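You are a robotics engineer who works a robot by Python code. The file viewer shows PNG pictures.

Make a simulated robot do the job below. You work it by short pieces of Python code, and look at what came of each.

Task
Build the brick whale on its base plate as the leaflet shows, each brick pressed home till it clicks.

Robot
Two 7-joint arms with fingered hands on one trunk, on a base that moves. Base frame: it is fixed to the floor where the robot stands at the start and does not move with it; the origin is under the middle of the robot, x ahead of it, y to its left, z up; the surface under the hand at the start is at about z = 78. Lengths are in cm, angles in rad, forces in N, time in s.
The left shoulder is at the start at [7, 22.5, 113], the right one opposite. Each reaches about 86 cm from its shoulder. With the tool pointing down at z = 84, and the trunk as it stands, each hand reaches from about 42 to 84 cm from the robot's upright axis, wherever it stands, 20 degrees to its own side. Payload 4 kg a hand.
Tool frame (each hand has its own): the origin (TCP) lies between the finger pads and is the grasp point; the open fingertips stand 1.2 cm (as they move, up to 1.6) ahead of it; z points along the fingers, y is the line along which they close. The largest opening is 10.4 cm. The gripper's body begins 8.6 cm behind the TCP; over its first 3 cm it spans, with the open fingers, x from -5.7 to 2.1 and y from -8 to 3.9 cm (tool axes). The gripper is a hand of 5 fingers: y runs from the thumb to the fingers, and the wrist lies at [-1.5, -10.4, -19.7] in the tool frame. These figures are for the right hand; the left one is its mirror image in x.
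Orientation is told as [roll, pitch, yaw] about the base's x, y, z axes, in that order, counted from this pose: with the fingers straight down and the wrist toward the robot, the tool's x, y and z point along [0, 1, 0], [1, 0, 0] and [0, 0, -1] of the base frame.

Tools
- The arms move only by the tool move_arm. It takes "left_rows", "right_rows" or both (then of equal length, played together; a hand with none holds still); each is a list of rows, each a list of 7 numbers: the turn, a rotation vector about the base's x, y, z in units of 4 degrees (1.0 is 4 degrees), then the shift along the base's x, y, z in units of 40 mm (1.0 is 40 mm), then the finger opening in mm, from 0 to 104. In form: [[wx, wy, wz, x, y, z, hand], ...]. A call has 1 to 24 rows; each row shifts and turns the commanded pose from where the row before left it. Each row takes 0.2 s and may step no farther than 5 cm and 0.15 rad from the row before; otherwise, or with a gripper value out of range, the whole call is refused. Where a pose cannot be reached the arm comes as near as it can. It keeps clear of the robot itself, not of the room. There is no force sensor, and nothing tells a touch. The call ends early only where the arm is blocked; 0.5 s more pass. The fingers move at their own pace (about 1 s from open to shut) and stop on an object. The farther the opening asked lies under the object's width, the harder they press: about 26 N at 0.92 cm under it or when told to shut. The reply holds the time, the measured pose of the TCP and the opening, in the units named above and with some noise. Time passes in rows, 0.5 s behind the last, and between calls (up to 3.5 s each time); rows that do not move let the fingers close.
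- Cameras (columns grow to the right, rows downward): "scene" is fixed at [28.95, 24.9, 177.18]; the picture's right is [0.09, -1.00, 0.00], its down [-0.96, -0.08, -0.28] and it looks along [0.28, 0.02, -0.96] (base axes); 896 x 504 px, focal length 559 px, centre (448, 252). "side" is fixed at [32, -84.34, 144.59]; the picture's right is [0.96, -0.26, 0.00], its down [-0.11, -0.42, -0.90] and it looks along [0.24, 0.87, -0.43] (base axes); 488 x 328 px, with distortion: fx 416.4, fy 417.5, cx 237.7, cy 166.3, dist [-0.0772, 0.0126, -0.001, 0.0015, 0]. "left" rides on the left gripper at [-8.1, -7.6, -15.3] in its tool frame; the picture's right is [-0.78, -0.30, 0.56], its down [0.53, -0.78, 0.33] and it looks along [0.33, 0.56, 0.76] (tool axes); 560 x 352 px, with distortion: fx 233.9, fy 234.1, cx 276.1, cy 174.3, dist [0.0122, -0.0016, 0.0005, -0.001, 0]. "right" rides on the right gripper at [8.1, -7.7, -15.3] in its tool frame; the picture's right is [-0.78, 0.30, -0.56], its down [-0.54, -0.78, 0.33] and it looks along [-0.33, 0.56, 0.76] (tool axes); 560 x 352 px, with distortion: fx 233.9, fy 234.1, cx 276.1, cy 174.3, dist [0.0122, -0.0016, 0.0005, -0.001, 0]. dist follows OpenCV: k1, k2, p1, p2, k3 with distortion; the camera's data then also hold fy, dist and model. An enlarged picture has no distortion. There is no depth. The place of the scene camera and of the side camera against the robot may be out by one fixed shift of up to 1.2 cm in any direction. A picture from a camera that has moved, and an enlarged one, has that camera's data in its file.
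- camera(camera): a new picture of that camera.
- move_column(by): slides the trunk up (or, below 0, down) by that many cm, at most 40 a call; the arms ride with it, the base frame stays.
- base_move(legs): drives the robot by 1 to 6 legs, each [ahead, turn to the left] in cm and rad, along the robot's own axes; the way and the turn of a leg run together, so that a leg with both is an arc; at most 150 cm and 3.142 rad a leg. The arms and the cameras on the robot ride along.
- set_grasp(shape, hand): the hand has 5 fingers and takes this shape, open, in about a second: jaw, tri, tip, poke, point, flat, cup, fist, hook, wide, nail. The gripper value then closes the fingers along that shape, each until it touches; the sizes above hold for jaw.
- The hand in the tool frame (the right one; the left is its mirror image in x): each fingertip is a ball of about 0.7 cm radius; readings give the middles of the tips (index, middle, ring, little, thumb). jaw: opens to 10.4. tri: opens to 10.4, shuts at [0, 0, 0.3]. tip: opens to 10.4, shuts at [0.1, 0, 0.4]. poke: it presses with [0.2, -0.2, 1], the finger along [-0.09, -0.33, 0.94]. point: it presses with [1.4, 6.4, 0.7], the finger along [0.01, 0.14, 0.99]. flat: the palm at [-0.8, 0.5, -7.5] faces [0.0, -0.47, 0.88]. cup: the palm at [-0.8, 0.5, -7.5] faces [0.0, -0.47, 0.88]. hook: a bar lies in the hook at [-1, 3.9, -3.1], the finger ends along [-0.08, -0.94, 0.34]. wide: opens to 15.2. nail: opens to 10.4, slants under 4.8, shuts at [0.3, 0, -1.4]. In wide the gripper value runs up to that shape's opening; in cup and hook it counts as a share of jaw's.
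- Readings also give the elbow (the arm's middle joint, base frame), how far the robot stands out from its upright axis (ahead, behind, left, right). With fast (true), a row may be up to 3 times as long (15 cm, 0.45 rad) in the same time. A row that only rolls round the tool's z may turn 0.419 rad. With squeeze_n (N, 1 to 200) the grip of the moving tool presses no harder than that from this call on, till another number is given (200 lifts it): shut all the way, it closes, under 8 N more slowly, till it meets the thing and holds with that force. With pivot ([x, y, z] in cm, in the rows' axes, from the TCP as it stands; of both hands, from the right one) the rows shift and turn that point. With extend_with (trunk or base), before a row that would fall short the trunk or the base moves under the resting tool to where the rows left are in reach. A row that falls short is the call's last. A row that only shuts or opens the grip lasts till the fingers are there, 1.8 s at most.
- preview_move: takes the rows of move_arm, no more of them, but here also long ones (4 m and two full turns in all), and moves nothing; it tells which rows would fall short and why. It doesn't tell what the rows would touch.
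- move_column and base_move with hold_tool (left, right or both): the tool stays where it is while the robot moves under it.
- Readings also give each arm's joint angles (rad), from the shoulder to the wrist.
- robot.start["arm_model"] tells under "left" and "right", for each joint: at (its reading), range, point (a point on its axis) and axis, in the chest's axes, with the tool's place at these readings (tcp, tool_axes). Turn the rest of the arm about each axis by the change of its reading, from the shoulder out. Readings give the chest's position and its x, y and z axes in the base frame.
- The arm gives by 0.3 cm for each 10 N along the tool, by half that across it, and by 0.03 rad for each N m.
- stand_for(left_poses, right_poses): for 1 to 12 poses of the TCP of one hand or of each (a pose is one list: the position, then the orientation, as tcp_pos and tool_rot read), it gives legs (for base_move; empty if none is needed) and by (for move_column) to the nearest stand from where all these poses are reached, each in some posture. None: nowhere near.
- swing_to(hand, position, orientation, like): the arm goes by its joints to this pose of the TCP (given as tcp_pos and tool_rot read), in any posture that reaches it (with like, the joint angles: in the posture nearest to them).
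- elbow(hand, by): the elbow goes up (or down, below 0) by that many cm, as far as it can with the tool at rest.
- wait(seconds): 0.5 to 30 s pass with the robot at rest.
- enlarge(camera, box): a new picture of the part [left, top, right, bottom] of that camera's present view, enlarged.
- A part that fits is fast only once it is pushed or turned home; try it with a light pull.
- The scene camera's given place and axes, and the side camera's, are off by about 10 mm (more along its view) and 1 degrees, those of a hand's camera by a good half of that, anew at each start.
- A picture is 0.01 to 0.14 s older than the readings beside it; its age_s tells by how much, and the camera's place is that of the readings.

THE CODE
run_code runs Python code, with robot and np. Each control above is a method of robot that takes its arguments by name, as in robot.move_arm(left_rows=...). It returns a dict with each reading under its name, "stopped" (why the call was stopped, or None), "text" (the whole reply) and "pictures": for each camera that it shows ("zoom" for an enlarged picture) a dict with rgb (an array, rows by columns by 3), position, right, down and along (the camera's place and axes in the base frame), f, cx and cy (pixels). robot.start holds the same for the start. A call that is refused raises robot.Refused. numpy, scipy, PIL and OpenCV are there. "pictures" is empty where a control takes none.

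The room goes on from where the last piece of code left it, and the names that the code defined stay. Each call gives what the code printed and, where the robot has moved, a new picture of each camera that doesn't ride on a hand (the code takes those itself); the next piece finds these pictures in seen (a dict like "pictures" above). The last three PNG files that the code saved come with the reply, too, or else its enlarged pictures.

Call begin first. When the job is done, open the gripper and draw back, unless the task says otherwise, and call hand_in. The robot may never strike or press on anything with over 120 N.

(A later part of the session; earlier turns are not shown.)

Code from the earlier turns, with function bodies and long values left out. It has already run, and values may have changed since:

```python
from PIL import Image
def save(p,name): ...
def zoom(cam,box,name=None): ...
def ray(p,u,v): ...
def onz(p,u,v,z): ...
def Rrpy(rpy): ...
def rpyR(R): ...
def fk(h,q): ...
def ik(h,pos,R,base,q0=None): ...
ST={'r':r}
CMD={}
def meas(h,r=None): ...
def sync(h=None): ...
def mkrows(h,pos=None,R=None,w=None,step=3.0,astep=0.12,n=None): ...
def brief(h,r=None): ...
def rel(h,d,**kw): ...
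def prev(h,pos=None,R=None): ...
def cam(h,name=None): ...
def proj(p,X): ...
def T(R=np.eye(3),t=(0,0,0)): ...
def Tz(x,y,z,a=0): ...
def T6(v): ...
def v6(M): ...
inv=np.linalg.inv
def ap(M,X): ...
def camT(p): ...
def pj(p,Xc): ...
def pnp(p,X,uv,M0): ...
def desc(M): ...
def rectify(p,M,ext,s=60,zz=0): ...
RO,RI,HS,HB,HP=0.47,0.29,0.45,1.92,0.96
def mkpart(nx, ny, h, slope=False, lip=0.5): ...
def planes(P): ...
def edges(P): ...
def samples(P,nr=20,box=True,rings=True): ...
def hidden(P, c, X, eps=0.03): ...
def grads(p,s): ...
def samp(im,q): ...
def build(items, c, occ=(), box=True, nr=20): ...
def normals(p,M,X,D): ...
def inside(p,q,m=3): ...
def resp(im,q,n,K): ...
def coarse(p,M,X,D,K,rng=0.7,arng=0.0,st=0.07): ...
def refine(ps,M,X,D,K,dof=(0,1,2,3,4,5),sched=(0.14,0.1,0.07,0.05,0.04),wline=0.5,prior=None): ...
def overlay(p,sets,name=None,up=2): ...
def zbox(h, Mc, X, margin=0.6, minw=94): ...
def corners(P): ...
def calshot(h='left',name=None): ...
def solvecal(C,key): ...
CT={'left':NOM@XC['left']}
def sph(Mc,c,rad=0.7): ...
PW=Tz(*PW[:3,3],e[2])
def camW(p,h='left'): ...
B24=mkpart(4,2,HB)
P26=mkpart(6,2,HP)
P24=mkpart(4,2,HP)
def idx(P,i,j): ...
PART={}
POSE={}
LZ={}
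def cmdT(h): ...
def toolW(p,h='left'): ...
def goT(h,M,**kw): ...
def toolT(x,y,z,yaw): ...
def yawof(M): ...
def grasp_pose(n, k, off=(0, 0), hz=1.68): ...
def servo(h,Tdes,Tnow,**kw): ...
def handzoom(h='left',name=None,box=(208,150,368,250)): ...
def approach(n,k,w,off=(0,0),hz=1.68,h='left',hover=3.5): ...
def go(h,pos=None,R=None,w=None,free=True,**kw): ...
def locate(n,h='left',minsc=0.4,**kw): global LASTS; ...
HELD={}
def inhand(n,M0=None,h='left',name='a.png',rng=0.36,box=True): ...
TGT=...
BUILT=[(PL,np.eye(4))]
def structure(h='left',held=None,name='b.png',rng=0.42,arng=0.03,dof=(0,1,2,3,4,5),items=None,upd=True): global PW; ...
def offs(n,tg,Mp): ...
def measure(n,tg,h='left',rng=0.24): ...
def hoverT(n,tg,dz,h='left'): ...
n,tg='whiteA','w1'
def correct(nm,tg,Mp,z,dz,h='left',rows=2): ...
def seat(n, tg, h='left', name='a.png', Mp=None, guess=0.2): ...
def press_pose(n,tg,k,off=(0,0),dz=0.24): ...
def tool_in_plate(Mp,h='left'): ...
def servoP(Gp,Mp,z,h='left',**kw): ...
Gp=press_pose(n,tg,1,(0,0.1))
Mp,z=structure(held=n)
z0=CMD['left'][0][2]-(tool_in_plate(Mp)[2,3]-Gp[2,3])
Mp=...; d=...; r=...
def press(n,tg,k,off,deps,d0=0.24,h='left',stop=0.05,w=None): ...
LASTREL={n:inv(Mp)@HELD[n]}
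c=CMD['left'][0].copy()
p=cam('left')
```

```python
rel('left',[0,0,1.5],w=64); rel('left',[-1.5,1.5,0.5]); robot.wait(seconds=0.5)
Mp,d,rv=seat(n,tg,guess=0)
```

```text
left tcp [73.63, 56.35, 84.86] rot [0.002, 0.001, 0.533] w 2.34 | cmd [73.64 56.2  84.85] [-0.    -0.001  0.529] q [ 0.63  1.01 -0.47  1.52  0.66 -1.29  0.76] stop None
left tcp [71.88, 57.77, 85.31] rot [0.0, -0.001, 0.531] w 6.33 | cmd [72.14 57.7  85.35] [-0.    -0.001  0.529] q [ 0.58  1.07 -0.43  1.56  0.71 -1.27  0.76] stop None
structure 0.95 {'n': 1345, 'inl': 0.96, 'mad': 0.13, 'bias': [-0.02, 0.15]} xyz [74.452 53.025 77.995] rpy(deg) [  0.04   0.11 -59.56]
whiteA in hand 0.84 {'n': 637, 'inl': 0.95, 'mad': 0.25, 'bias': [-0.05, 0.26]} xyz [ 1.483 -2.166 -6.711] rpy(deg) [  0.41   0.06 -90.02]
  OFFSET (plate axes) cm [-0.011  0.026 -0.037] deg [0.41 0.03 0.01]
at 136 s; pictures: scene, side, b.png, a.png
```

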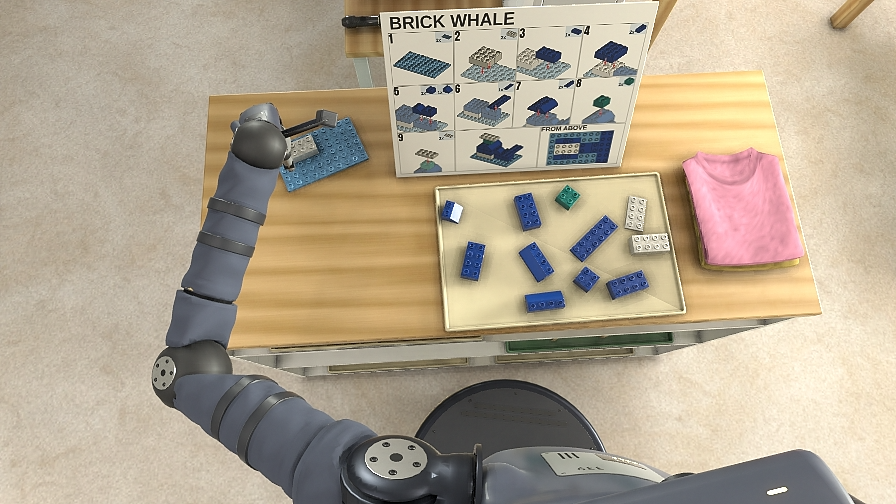

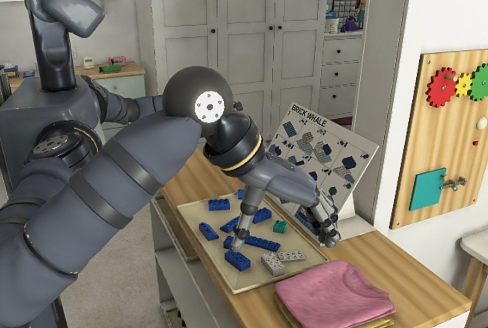

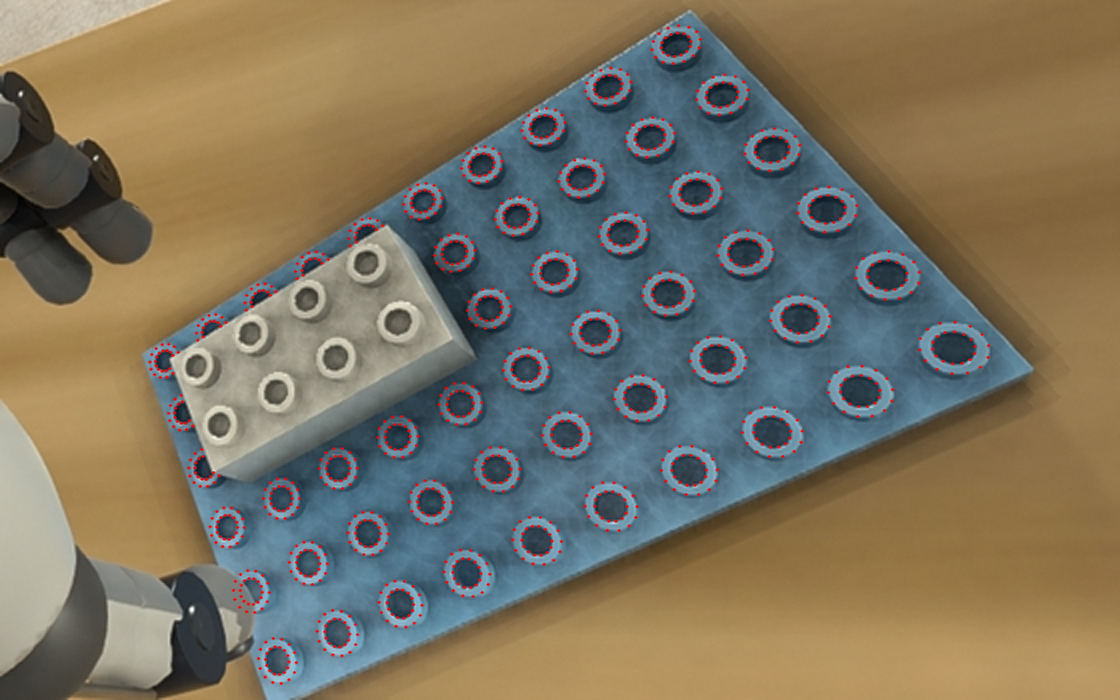

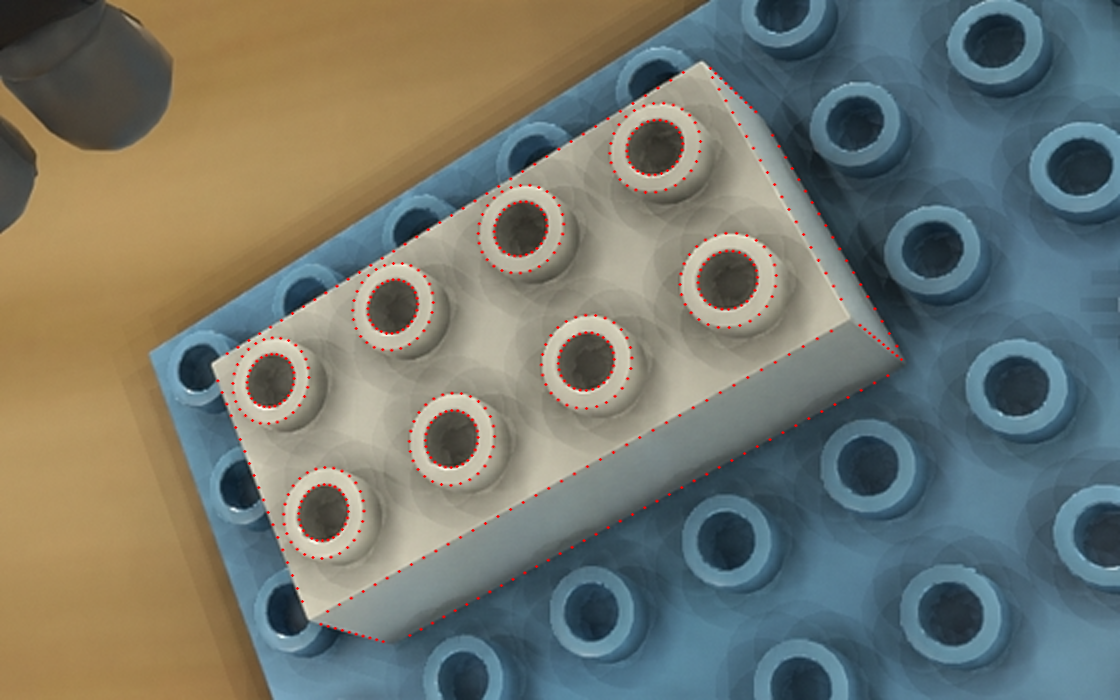

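```python
BUILT.append((B24,TGT['w1']))
rel('left',[0,0,6],quiet=True); go('left',[60,42,93],0.0,quiet=True); go('left',[62,15,92],-0.4,quiet=True); go('left',[62,3,90],-0.5)
robot.wait(seconds=0.5)
ims=[]
for n in ['whiteB','wplate','bplate','blueC','blue22']:
    Wp,im,z,M=locate(n); ims.append(im); POSE[n]=Wp; LZ[n]=(Wp,z,M)
Image.fromarray(np.concatenate(ims[:2])).save('a.png');Image.fromarray(ims[2]).save('b.png'); cam('left','c.png');
```

```text
left tcp [62.04, 2.81, 89.75] rot [0.003, -0.002, -0.495] w 6.33 | cmd [62.  3. 90.] [ 0.   0.  -0.5] q [ 0.92  0.24 -1.    1.98  0.56 -1.67  0.76] stop None
whiteB 0.82 {'n': 318, 'inl': 0.99, 'mad': 0.15, 'bias': [-0.1, 0.21]} xyz [62.311 -8.401 78.353] rpy(deg) [  0.    0.  -80.8]
wplate 0.83 {'n': 316, 'inl': 0.99, 'mad': 0.18, 'bias': [-0.15, 0.25]} xyz [68.179 -6.187 78.041] rpy(deg) [  0.     0.   172.98]
bplate 0.92 {'n': 473, 'inl': 0.98, 'mad': 0.13, 'bias': [0.0, 0.12]} xyz [62.718  1.293 78.06 ] rpy(deg) [  0.   -0.  -41.2]
blueC 0.85 {'n': 320, 'inl': 0.97, 'mad': 0.25, 'bias': [-0.17, 0.17]} xyz [54.458 -4.5   78.392] rpy(deg) [  0.     0.   -66.03]
blue22 0.91 {'n': 157, 'inl': 0.98, 'mad': 0.25, 'bias': [-0.22, 0.11]} xyz [54.802  2.71  78.42 ] rpy(deg) [   0.      0.   -125.69]
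at 143 s; pictures: scene, side, a.png, b.png, c.png
```

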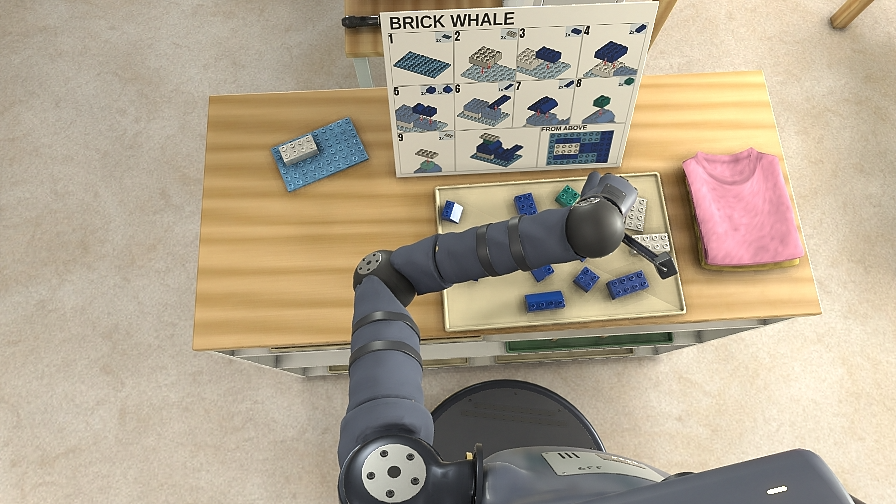

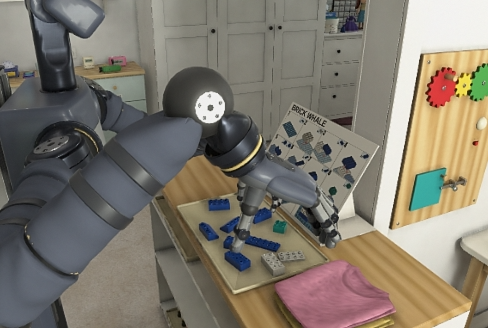

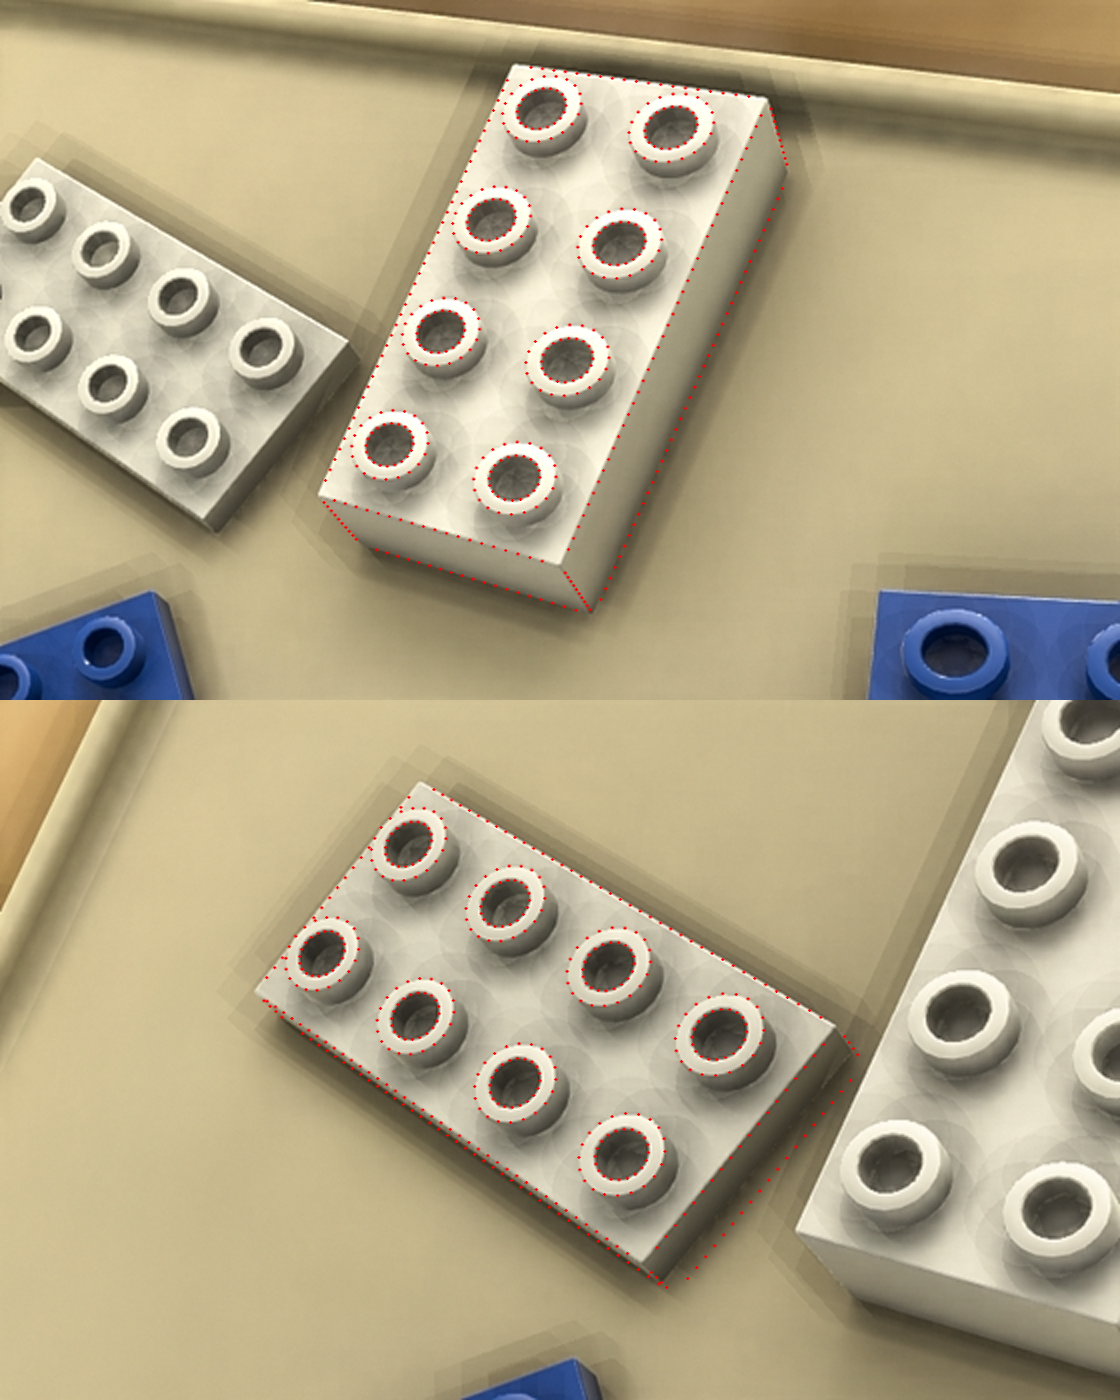

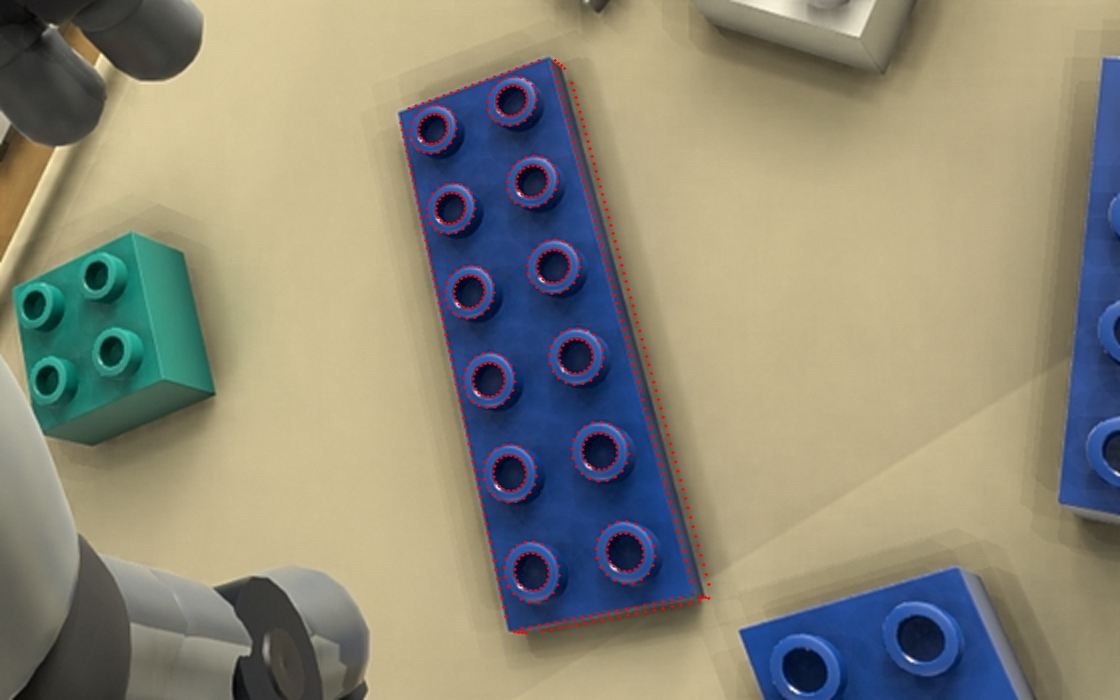

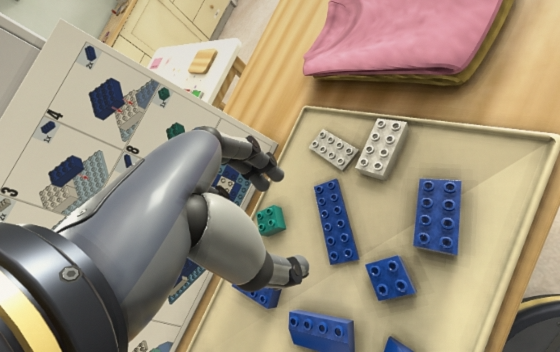

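```python
P24['h']=P26['h']=0.64
for n in ['wplate','bplate']: POSE[n]=POSE[n]@Tz(0,0,0.32)
G=grasp_pose('whiteB',1,(0.9,0)); print(G[:3,3],rpyR(G[:3,:3]))
prev('left',G[:3,3]+[0,0,4],G[:3,:3]); prev('left',G[:3,3],G[:3,:3])
```

```text
[62.455 -9.289 80.033] [-0.     0.     0.161]
every row is in reach
left fingertips at the last pose, as now bent (base frame): [[66.4, -9.4, 83.5], [66.1, -7.8, 83.5], [61.3, -6.8, 89.4], [61.0, -5.7, 90.1], [58.4, -9.8, 83.6]]
every row is in reach
left fingertips at the last pose, as now bent (base frame): [[66.4, -9.4, 79.6], [66.1, -7.8, 79.6], [61.3, -6.8, 85.5], [61.0, -5.7, 86.2], [58.4, -9.8, 79.7]]
at 143 s; pictures: scene, side
```

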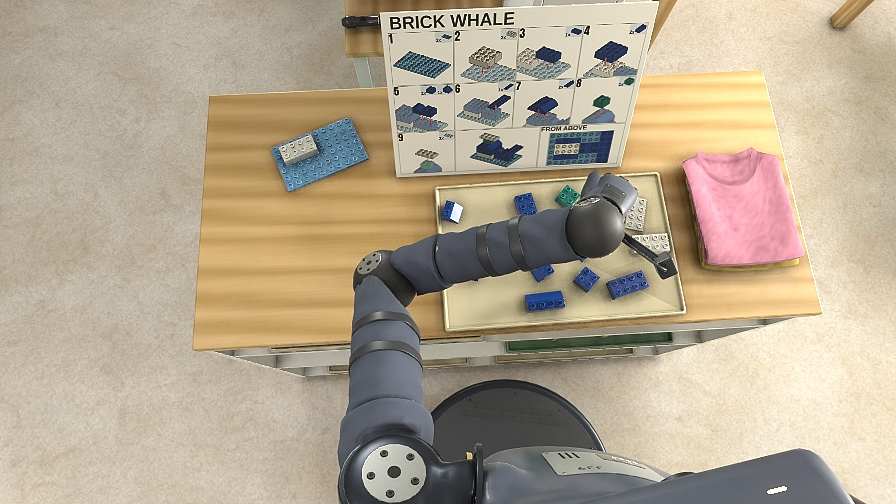

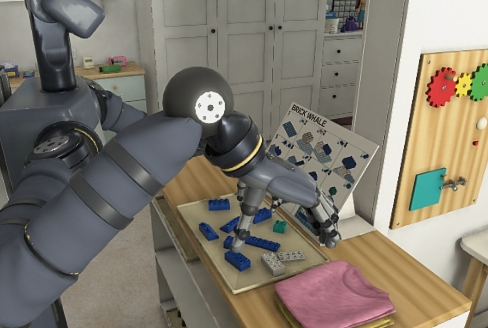

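```python
def approach(n,k,w,off=(0,0),hz=1.75,h='left',hover=3.5):
    G=grasp_pose(n,k,off,hz); print('yaw',rpyR(G[:3,:3]))
    goT(h,Tz(0,0,max(hover,min(10,CMD[h][0][2]-G[2,3])))@G,w=w,quiet=True); goT(h,Tz(0,0,hover)@G,quiet=True,step=2); robot.wait(seconds=0.5)
    Wp,im,z,M=locate(n,h,rng=0.48,arng=0.06,name='a.png'); POSE[n]=Wp
    G=grasp_pose(n,k,off,hz); servo(h,Tz(0,0,1.5)@G,toolW(z,h),quiet=True,step=1.0); robot.wait(seconds=0.5)
    Wp,im,z,M=locate(n,h,rng=0.36,arng=0.03,name='a.png',minsc=0.3); POSE[n]=Wp
    G=grasp_pose(n,k,off,hz); servo(h,G,toolW(z,h),step=0.7); robot.wait(seconds=0.5)
    p=cam(h); HELD[n]=inv(camW(p,h))@Wp; inhand(n,h=h,name='b.png')
def grip(n,wd,h='left',lift=7):
    go(h,w=wd+4,quiet=True); r=go(h,w=wd-12,quiet=True); print(r[h+'_width'],r[h+'_fingertips'])
    rel(h,[0,0,2],step=0.8,quiet=True); rel(h,[0,0,lift-2],step=2); robot.wait(seconds=0.5); inhand(n,h=h,name='c.png')
n='whiteB'
approach(n,1,46,(0.9,0))
grip(n,32)
```

```text
yaw [-0.     0.     0.161]
whiteB 0.8 {'n': 275, 'inl': 0.85, 'mad': 0.15, 'bias': [-0.04, 0.21]} xyz [62.406 -8.521 78.451] rpy(deg) [  0.     0.   -80.78]
whiteB 0.62 {'n': 213, 'inl': 0.65, 'mad': 0.16, 'bias': [-0.03, 0.21]} xyz [62.493 -8.615 78.362] rpy(deg) [  0.     0.   -80.81]
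left tcp [62.76, -9.38, 80.09] rot [-0.004, -0.002, 0.162] w 4.52 | cmd [62.81 -9.47 80.19] [-0.002 -0.003  0.157] q [ 1.23 -0.18 -1.63  1.39  0.61 -1.64  1.76] stop None
whiteB in hand 0.54 {'n': 387, 'inl': 0.58, 'mad': 0.31, 'bias': [-0.02, 0.2]} xyz [ 0.006  1.065 -1.86 ] rpy(deg) [  0.27   0.56 -90.09]
2.69 [[-0.87, 2.02, 0.45], [0.85, 2.0, 0.31], [2.56, -0.63, -5.83], [3.65, -0.79, -6.47], [0.05, -2.14, 0.3]]
left tcp [62.7, -9.52, 87.25] rot [-0.004, -0.003, 0.162] w 2.58 | cmd [62.81 -9.47 87.19] [-0.002 -0.003  0.157] q [ 1.34 -0.18 -1.52  1.45  0.69 -1.75  1.72] stop None
whiteB in hand 0.5 {'n': 329, 'inl': 0.46, 'mad': 0.31, 'bias': [0.06, 0.17]} xyz [ 0.112  1.066 -1.831] rpy(deg) [ -0.63  -0.64 -91.43]
at 154 s; pictures: scene, side, a.png, b.png, c.png
```

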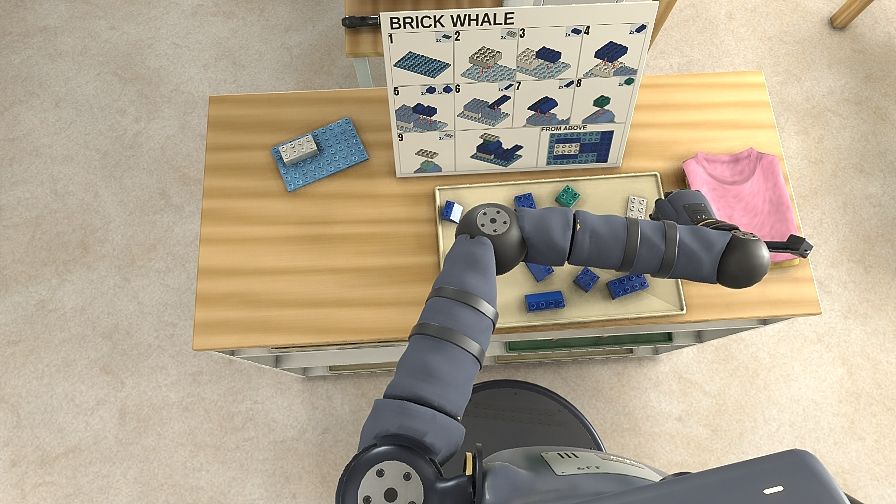

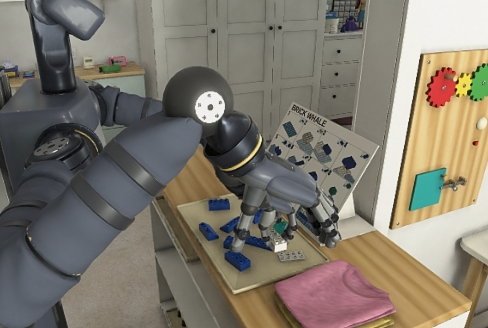

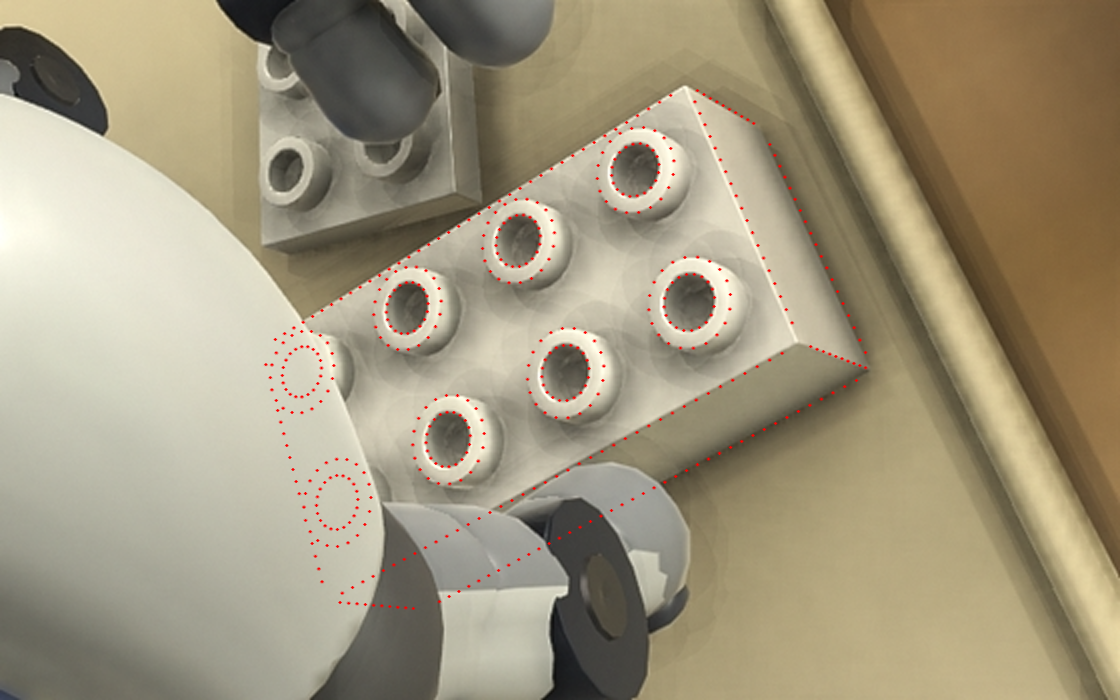

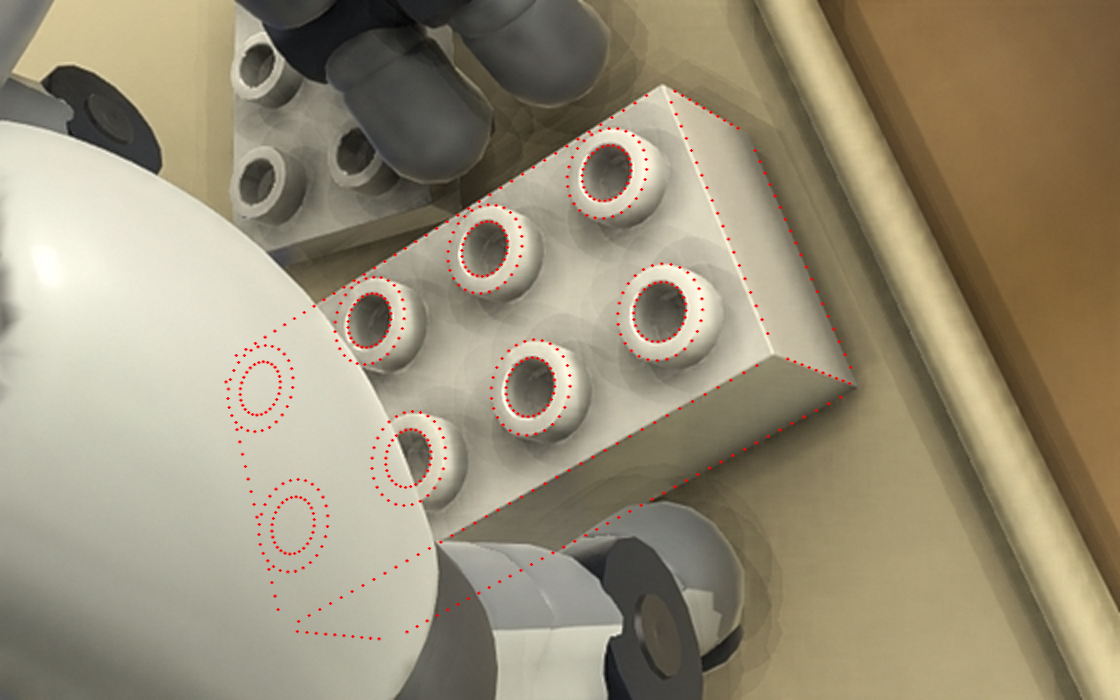

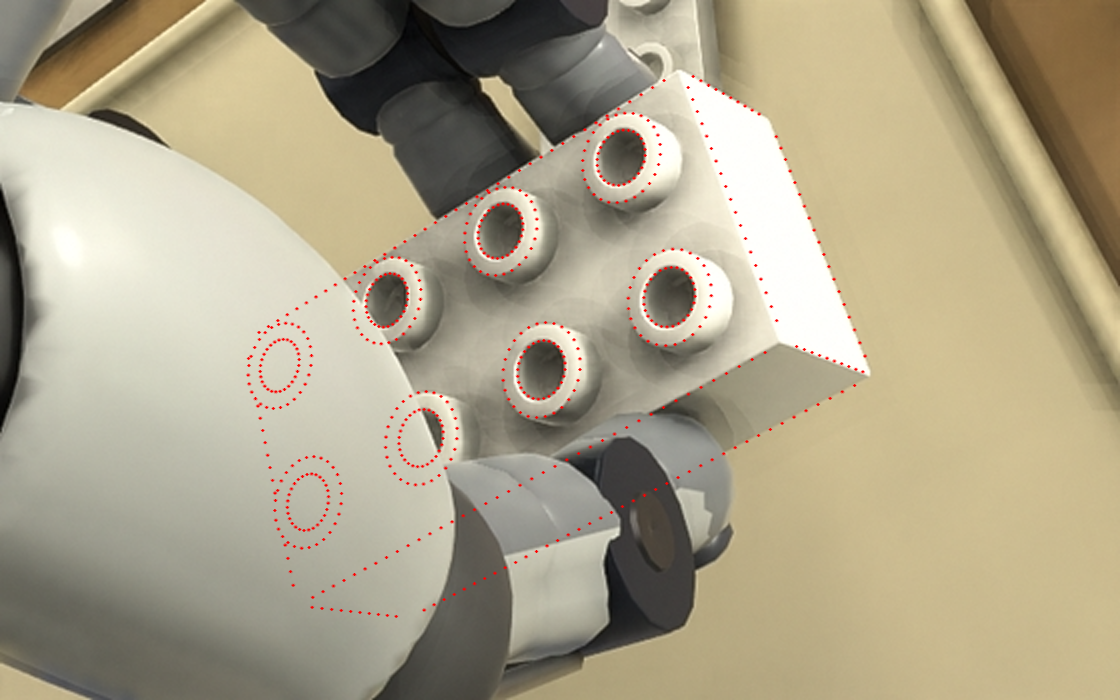

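```python
def setdown(n,Wp,wopen,h='left'):
    Tt=Wp@inv(CT[h]@HELD[n]); goT(h,Tz(0,0,6)@Tt,quiet=True); goT(h,Tz(0,0,1)@Tt,quiet=True,step=1.5); robot.wait(seconds=0.5)
    M,z,_=inhand(n,h=h); now=camW(z,h)@M; print(desc(now))
    goT(h,Tz(0,0,-0.05)@Wp@inv(now)@cmdT(h),step=0.4); go(h,w=wopen,quiet=True); rel(h,[0,0,5],step=1.5,quiet=True); POSE[n]=Wp
go('left',[62,0,91],-0.2,quiet=True); go('left',[60,30,91],0.2)
setdown(n,Tz(60,45,77.97,-1.07),48)
robot.wait(seconds=0.5); POSE[n]=locate(n,name='a.png')[0]
approach(n,0,82)
```

```text
left tcp [60.0, 30.08, 91.0] rot [0.007, 0.0, 0.203] w 2.54 | cmd [60. 30. 91.] [0.  0.  0.2] q [ 1.42  1.1  -1.48  2.35  0.84 -1.52  1.46] stop None
whiteB in hand 0.52 {'n': 335, 'inl': 0.48, 'mad': 0.3, 'bias': [0.11, 0.14]} xyz [ 0.073  1.017 -1.823] rpy(deg) [ -0.41  -0.61 -90.12]
xyz [59.794 44.879 78.895] rpy(deg) [  0.11  -0.07 -59.86]
left tcp [60.48, 44.21, 79.65] rot [0.008, -0.009, 0.504] w 2.54 | cmd [60.62 44.1  79.81] [ 0.012 -0.009  0.5  ] q [ 1.18  1.34 -1.61  2.14  0.56 -1.22  1.59] stop None
whiteB 0.7 {'n': 238, 'inl': 0.72, 'mad': 0.15, 'bias': [0.04, 0.2]} xyz [60.    45.088 77.997] rpy(deg) [  0.     0.   -61.38]
yaw [ 0.     0.    -1.071]
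whiteB 0.87 {'n': 302, 'inl': 0.93, 'mad': 0.17, 'bias': [0.05, 0.07]} xyz [59.906 44.999 77.914] rpy(deg) [ -0.    0.  -61.4]
whiteB 0.84 {'n': 305, 'inl': 0.94, 'mad': 0.18, 'bias': [0.02, 0.06]} xyz [59.992 45.125 77.864] rpy(deg) [ -0.     0.   -61.39]
left tcp [60.19, 44.9, 79.76] rot [-0.001, 0.001, -1.076] w 8.31 | cmd [60.02 44.89 79.75] [-0.004 -0.001 -1.073] q [ 1.14  1.4  -1.51  1.69  2.06 -0.82 -1.09] stop None
whiteB in hand 0.81 {'n': 588, 'inl': 0.86, 'mad': 0.28, 'bias': [0.02, 0.08]} xyz [-0.029 -0.007 -1.784] rpy(deg) [ 0.37 -0.02  0.29]
at 173 s; pictures: scene, side, a.png, b.png
```

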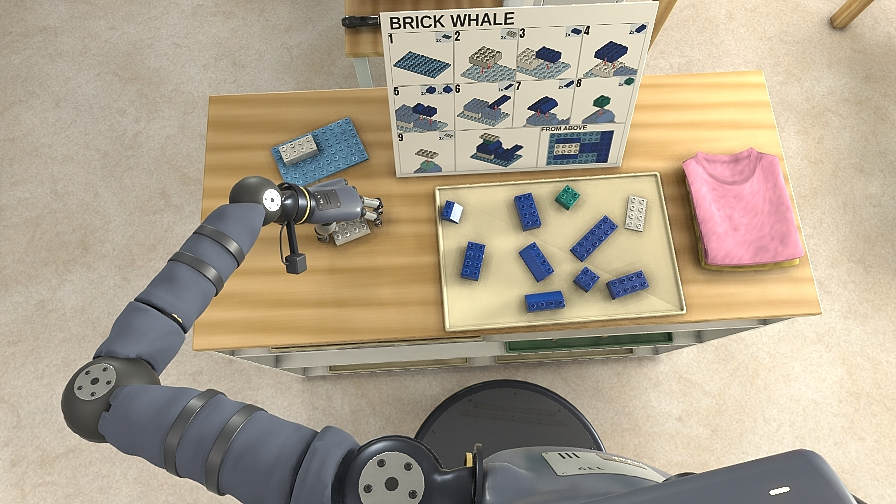

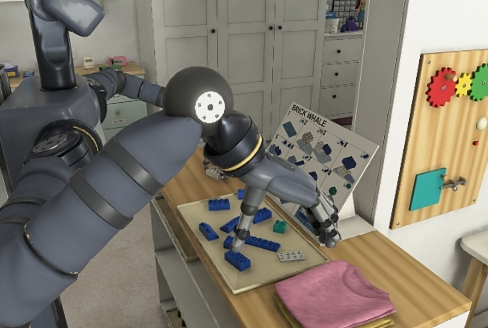

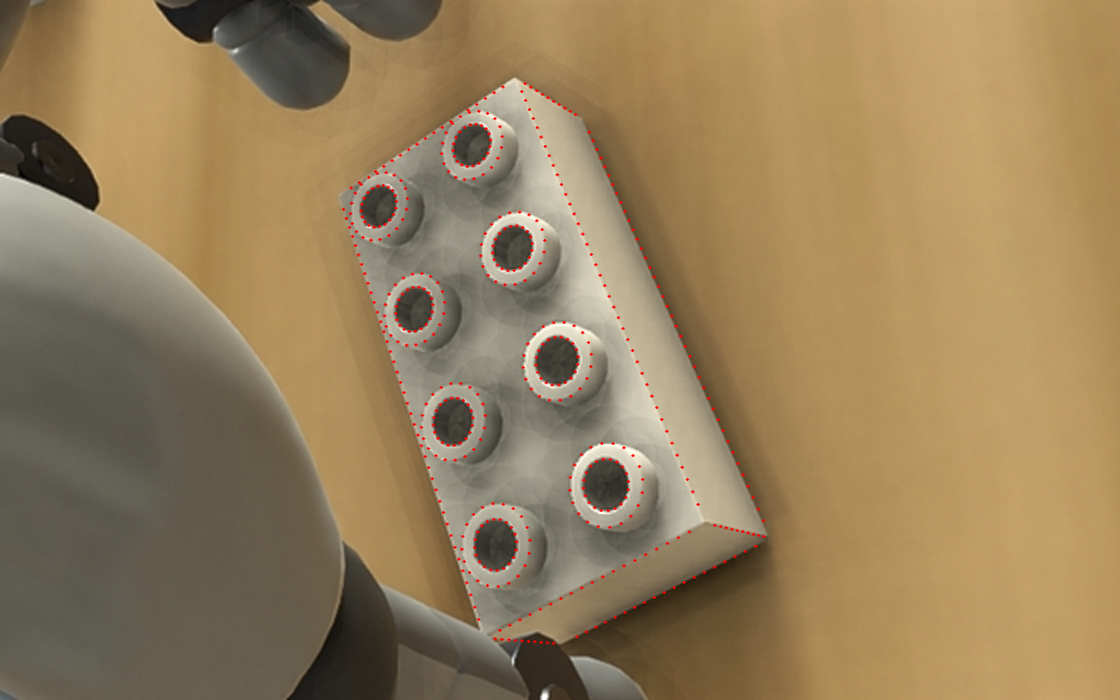

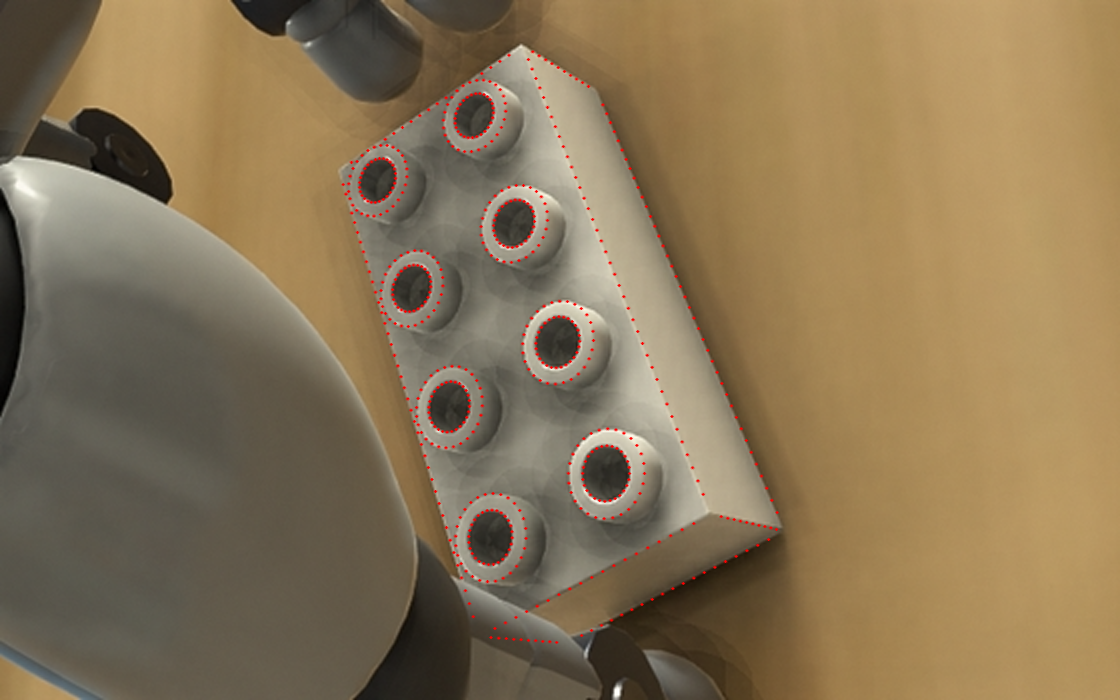

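```python
grip(n,64)
tg='w2'
Th=hoverT(n,tg,3.5); print(Th[:3,3],rpyR(Th[:3,:3])); prev('left',Th[:3,3]+[0,0,2],Th[:3,:3])
def correct(nm,tg,Mp,z,dz,side=(0,0),h='left',rows=None):
    Cw=camW(z,h); des=Cw@Mp@Tz(side[0],side[1],dz)@TGT[tg]; now=Cw@HELD[nm]; Tn=des@inv(now)@cmdT(h)
    rows=rows or max(2,int(np.ceil(np.linalg.norm(Tn[:3,3]-CMD[h][0])/0.6)))
    return goT(h,Tn,n=rows,quiet=True)
```

```text
5.49 [[-0.95, 3.47, 0.42], [0.83, 3.56, 0.43], [2.5, -0.71, -6.12], [3.6, -0.79, -6.71], [-0.02, -3.7, 0.33]]
left tcp [60.16, 45.02, 86.84] rot [-0.002, 0.005, -1.065] w 5.72 | cmd [60.02 44.89 86.75] [-0.004 -0.001 -1.073] q [ 1.24  1.46 -1.41  1.76  2.02 -0.98 -0.96] stop None
whiteB in hand 0.78 {'n': 577, 'inl': 0.8, 'mad': 0.26, 'bias': [0.03, 0.1]} xyz [ 0.007 -0.031 -1.725] rpy(deg) [ 0.12 -0.29  1.07]
[71.482 54.988 83.82 ] [-0.002  0.005 -1.058]
every row is in reach
left fingertips at the last pose, as now bent (base frame): [[72.6, 51.6, 85.4], [74.0, 52.4, 85.4], [73.5, 56.7, 92.3], [74.5, 57.3, 92.8], [69.7, 58.3, 85.5]]
at 178 s; pictures: scene, side, c.png
```

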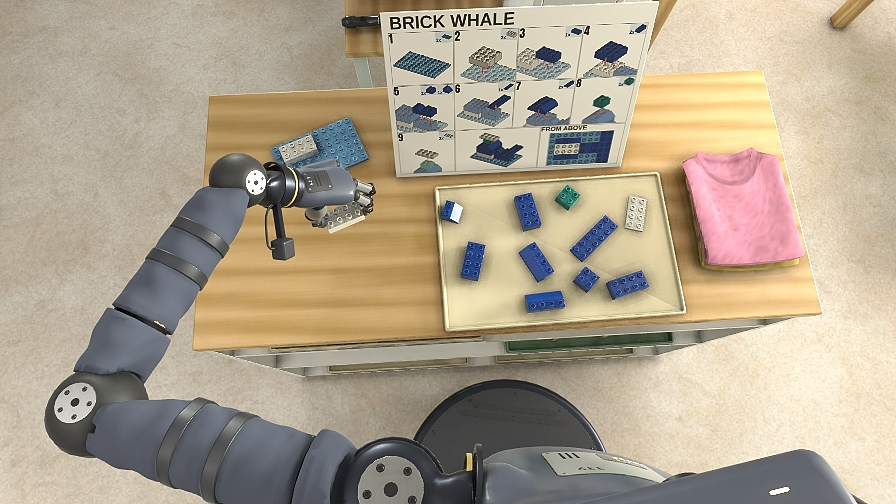

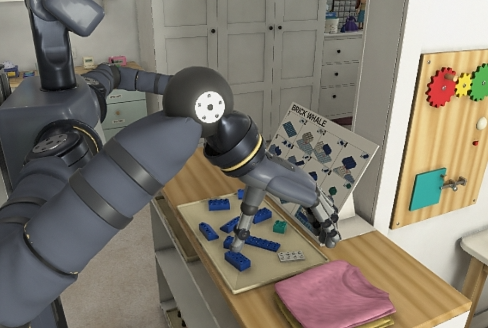

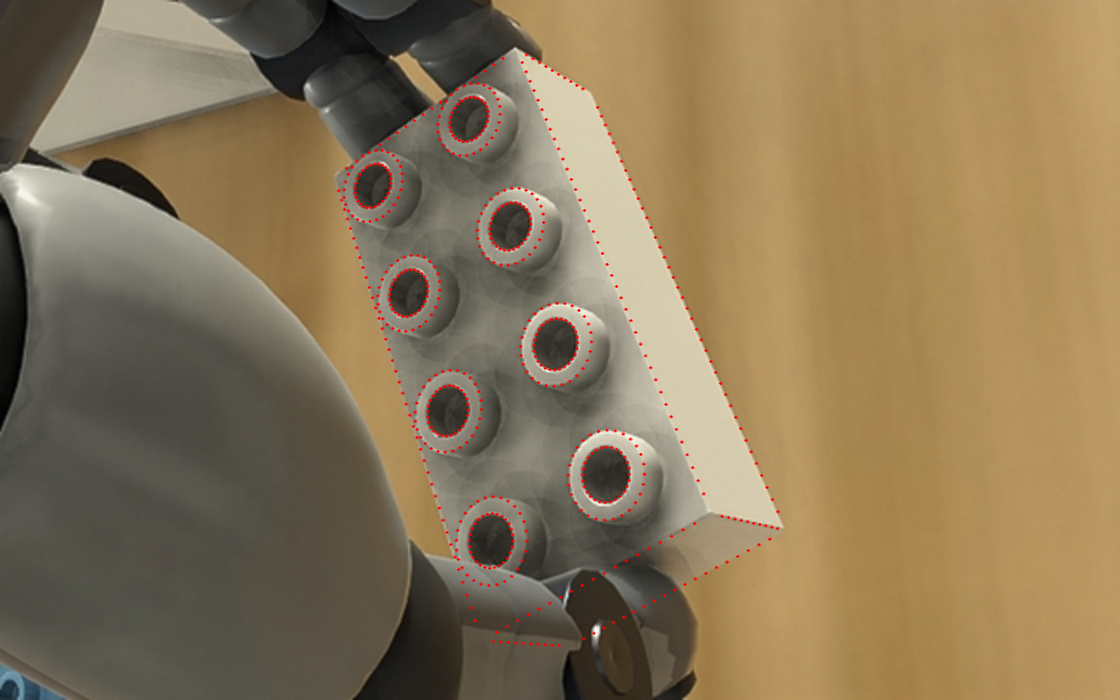

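```python
goT('left',Tz(0,0,2.5)@Th,quiet=True); goT('left',Th,step=1.5)
Mp,z,d,rv=measure(n,tg)
for dz,side in [(1.3,(0,-0.45)),(0.8,(0,-0.12)),(0.68,(0,-0.02))]:
    correct(n,tg,Mp,z,dz,side); Mp,z,d,rv=measure(n,tg)
```

```text
left tcp [71.58, 55.01, 83.63] rot [0.0, 0.006, -1.059] w 5.71 | cmd [71.48 54.99 83.82] [-0.002  0.005 -1.058] q [ 1.31  1.09 -1.46  0.92  2.18 -1.23 -1.39] stop None
whiteB in hand 0.82 {'n': 562, 'inl': 0.77, 'mad': 0.3, 'bias': [0.03, 0.07]} xyz [-0.007 -0.028 -1.713] rpy(deg) [ 0.16 -0.22  1.13]
structure 0.72 {'n': 705, 'inl': 0.76, 'mad': 0.17, 'bias': [0.14, 0.02]} xyz [74.453 52.855 78.048] rpy(deg) [  0.11   0.02 -59.55]
  OFFSET (plate axes) cm [-0.066 -0.043  3.293] deg [-0.    0.08 -0.01]
whiteB in hand 0.82 {'n': 565, 'inl': 0.78, 'mad': 0.28, 'bias': [0.01, 0.1]} xyz [-0.007 -0.027 -1.712] rpy(deg) [ 0.19 -0.22  1.13]
structure 0.62 {'n': 503, 'inl': 0.71, 'mad': 0.21, 'bias': [0.19, 0.01]} xyz [74.401 52.975 78.154] rpy(deg) [  0.21   0.14 -59.55]
  OFFSET (plate axes) cm [-0.148 -0.468  1.488] deg [ 0.09  0.02 -0.02]
whiteB in hand 0.83 {'n': 557, 'inl': 0.78, 'mad': 0.27, 'bias': [0.04, 0.11]} xyz [-0.01  -0.027 -1.708] rpy(deg) [ 0.24 -0.2   1.14]
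structure 0.7 {'n': 511, 'inl': 0.74, 'mad': 0.21, 'bias': [0.22, 0.01]} xyz [74.486 53.016 78.091] rpy(deg) [  0.16   0.09 -59.53]
  OFFSET (plate axes) cm [ 0.035 -0.029  0.788] deg [0.15 0.09 0.  ]
whiteB in hand 0.82 {'n': 556, 'inl': 0.79, 'mad': 0.27, 'bias': [0.03, 0.1]} xyz [-0.007 -0.026 -1.711] rpy(deg) [ 0.23 -0.23  1.13]
structure 0.7 {'n': 491, 'inl': 0.73, 'mad': 0.2, 'bias': [0.18, 0.02]} xyz [74.507 53.065 78.021] rpy(deg) [  0.23   0.1  -59.59]
  OFFSET (plate axes) cm [ 0.047 -0.084  0.6  ] deg [-0.11 -0.37 -0.01]
at 185 s; pictures: scene, side, a.png, b.png
```

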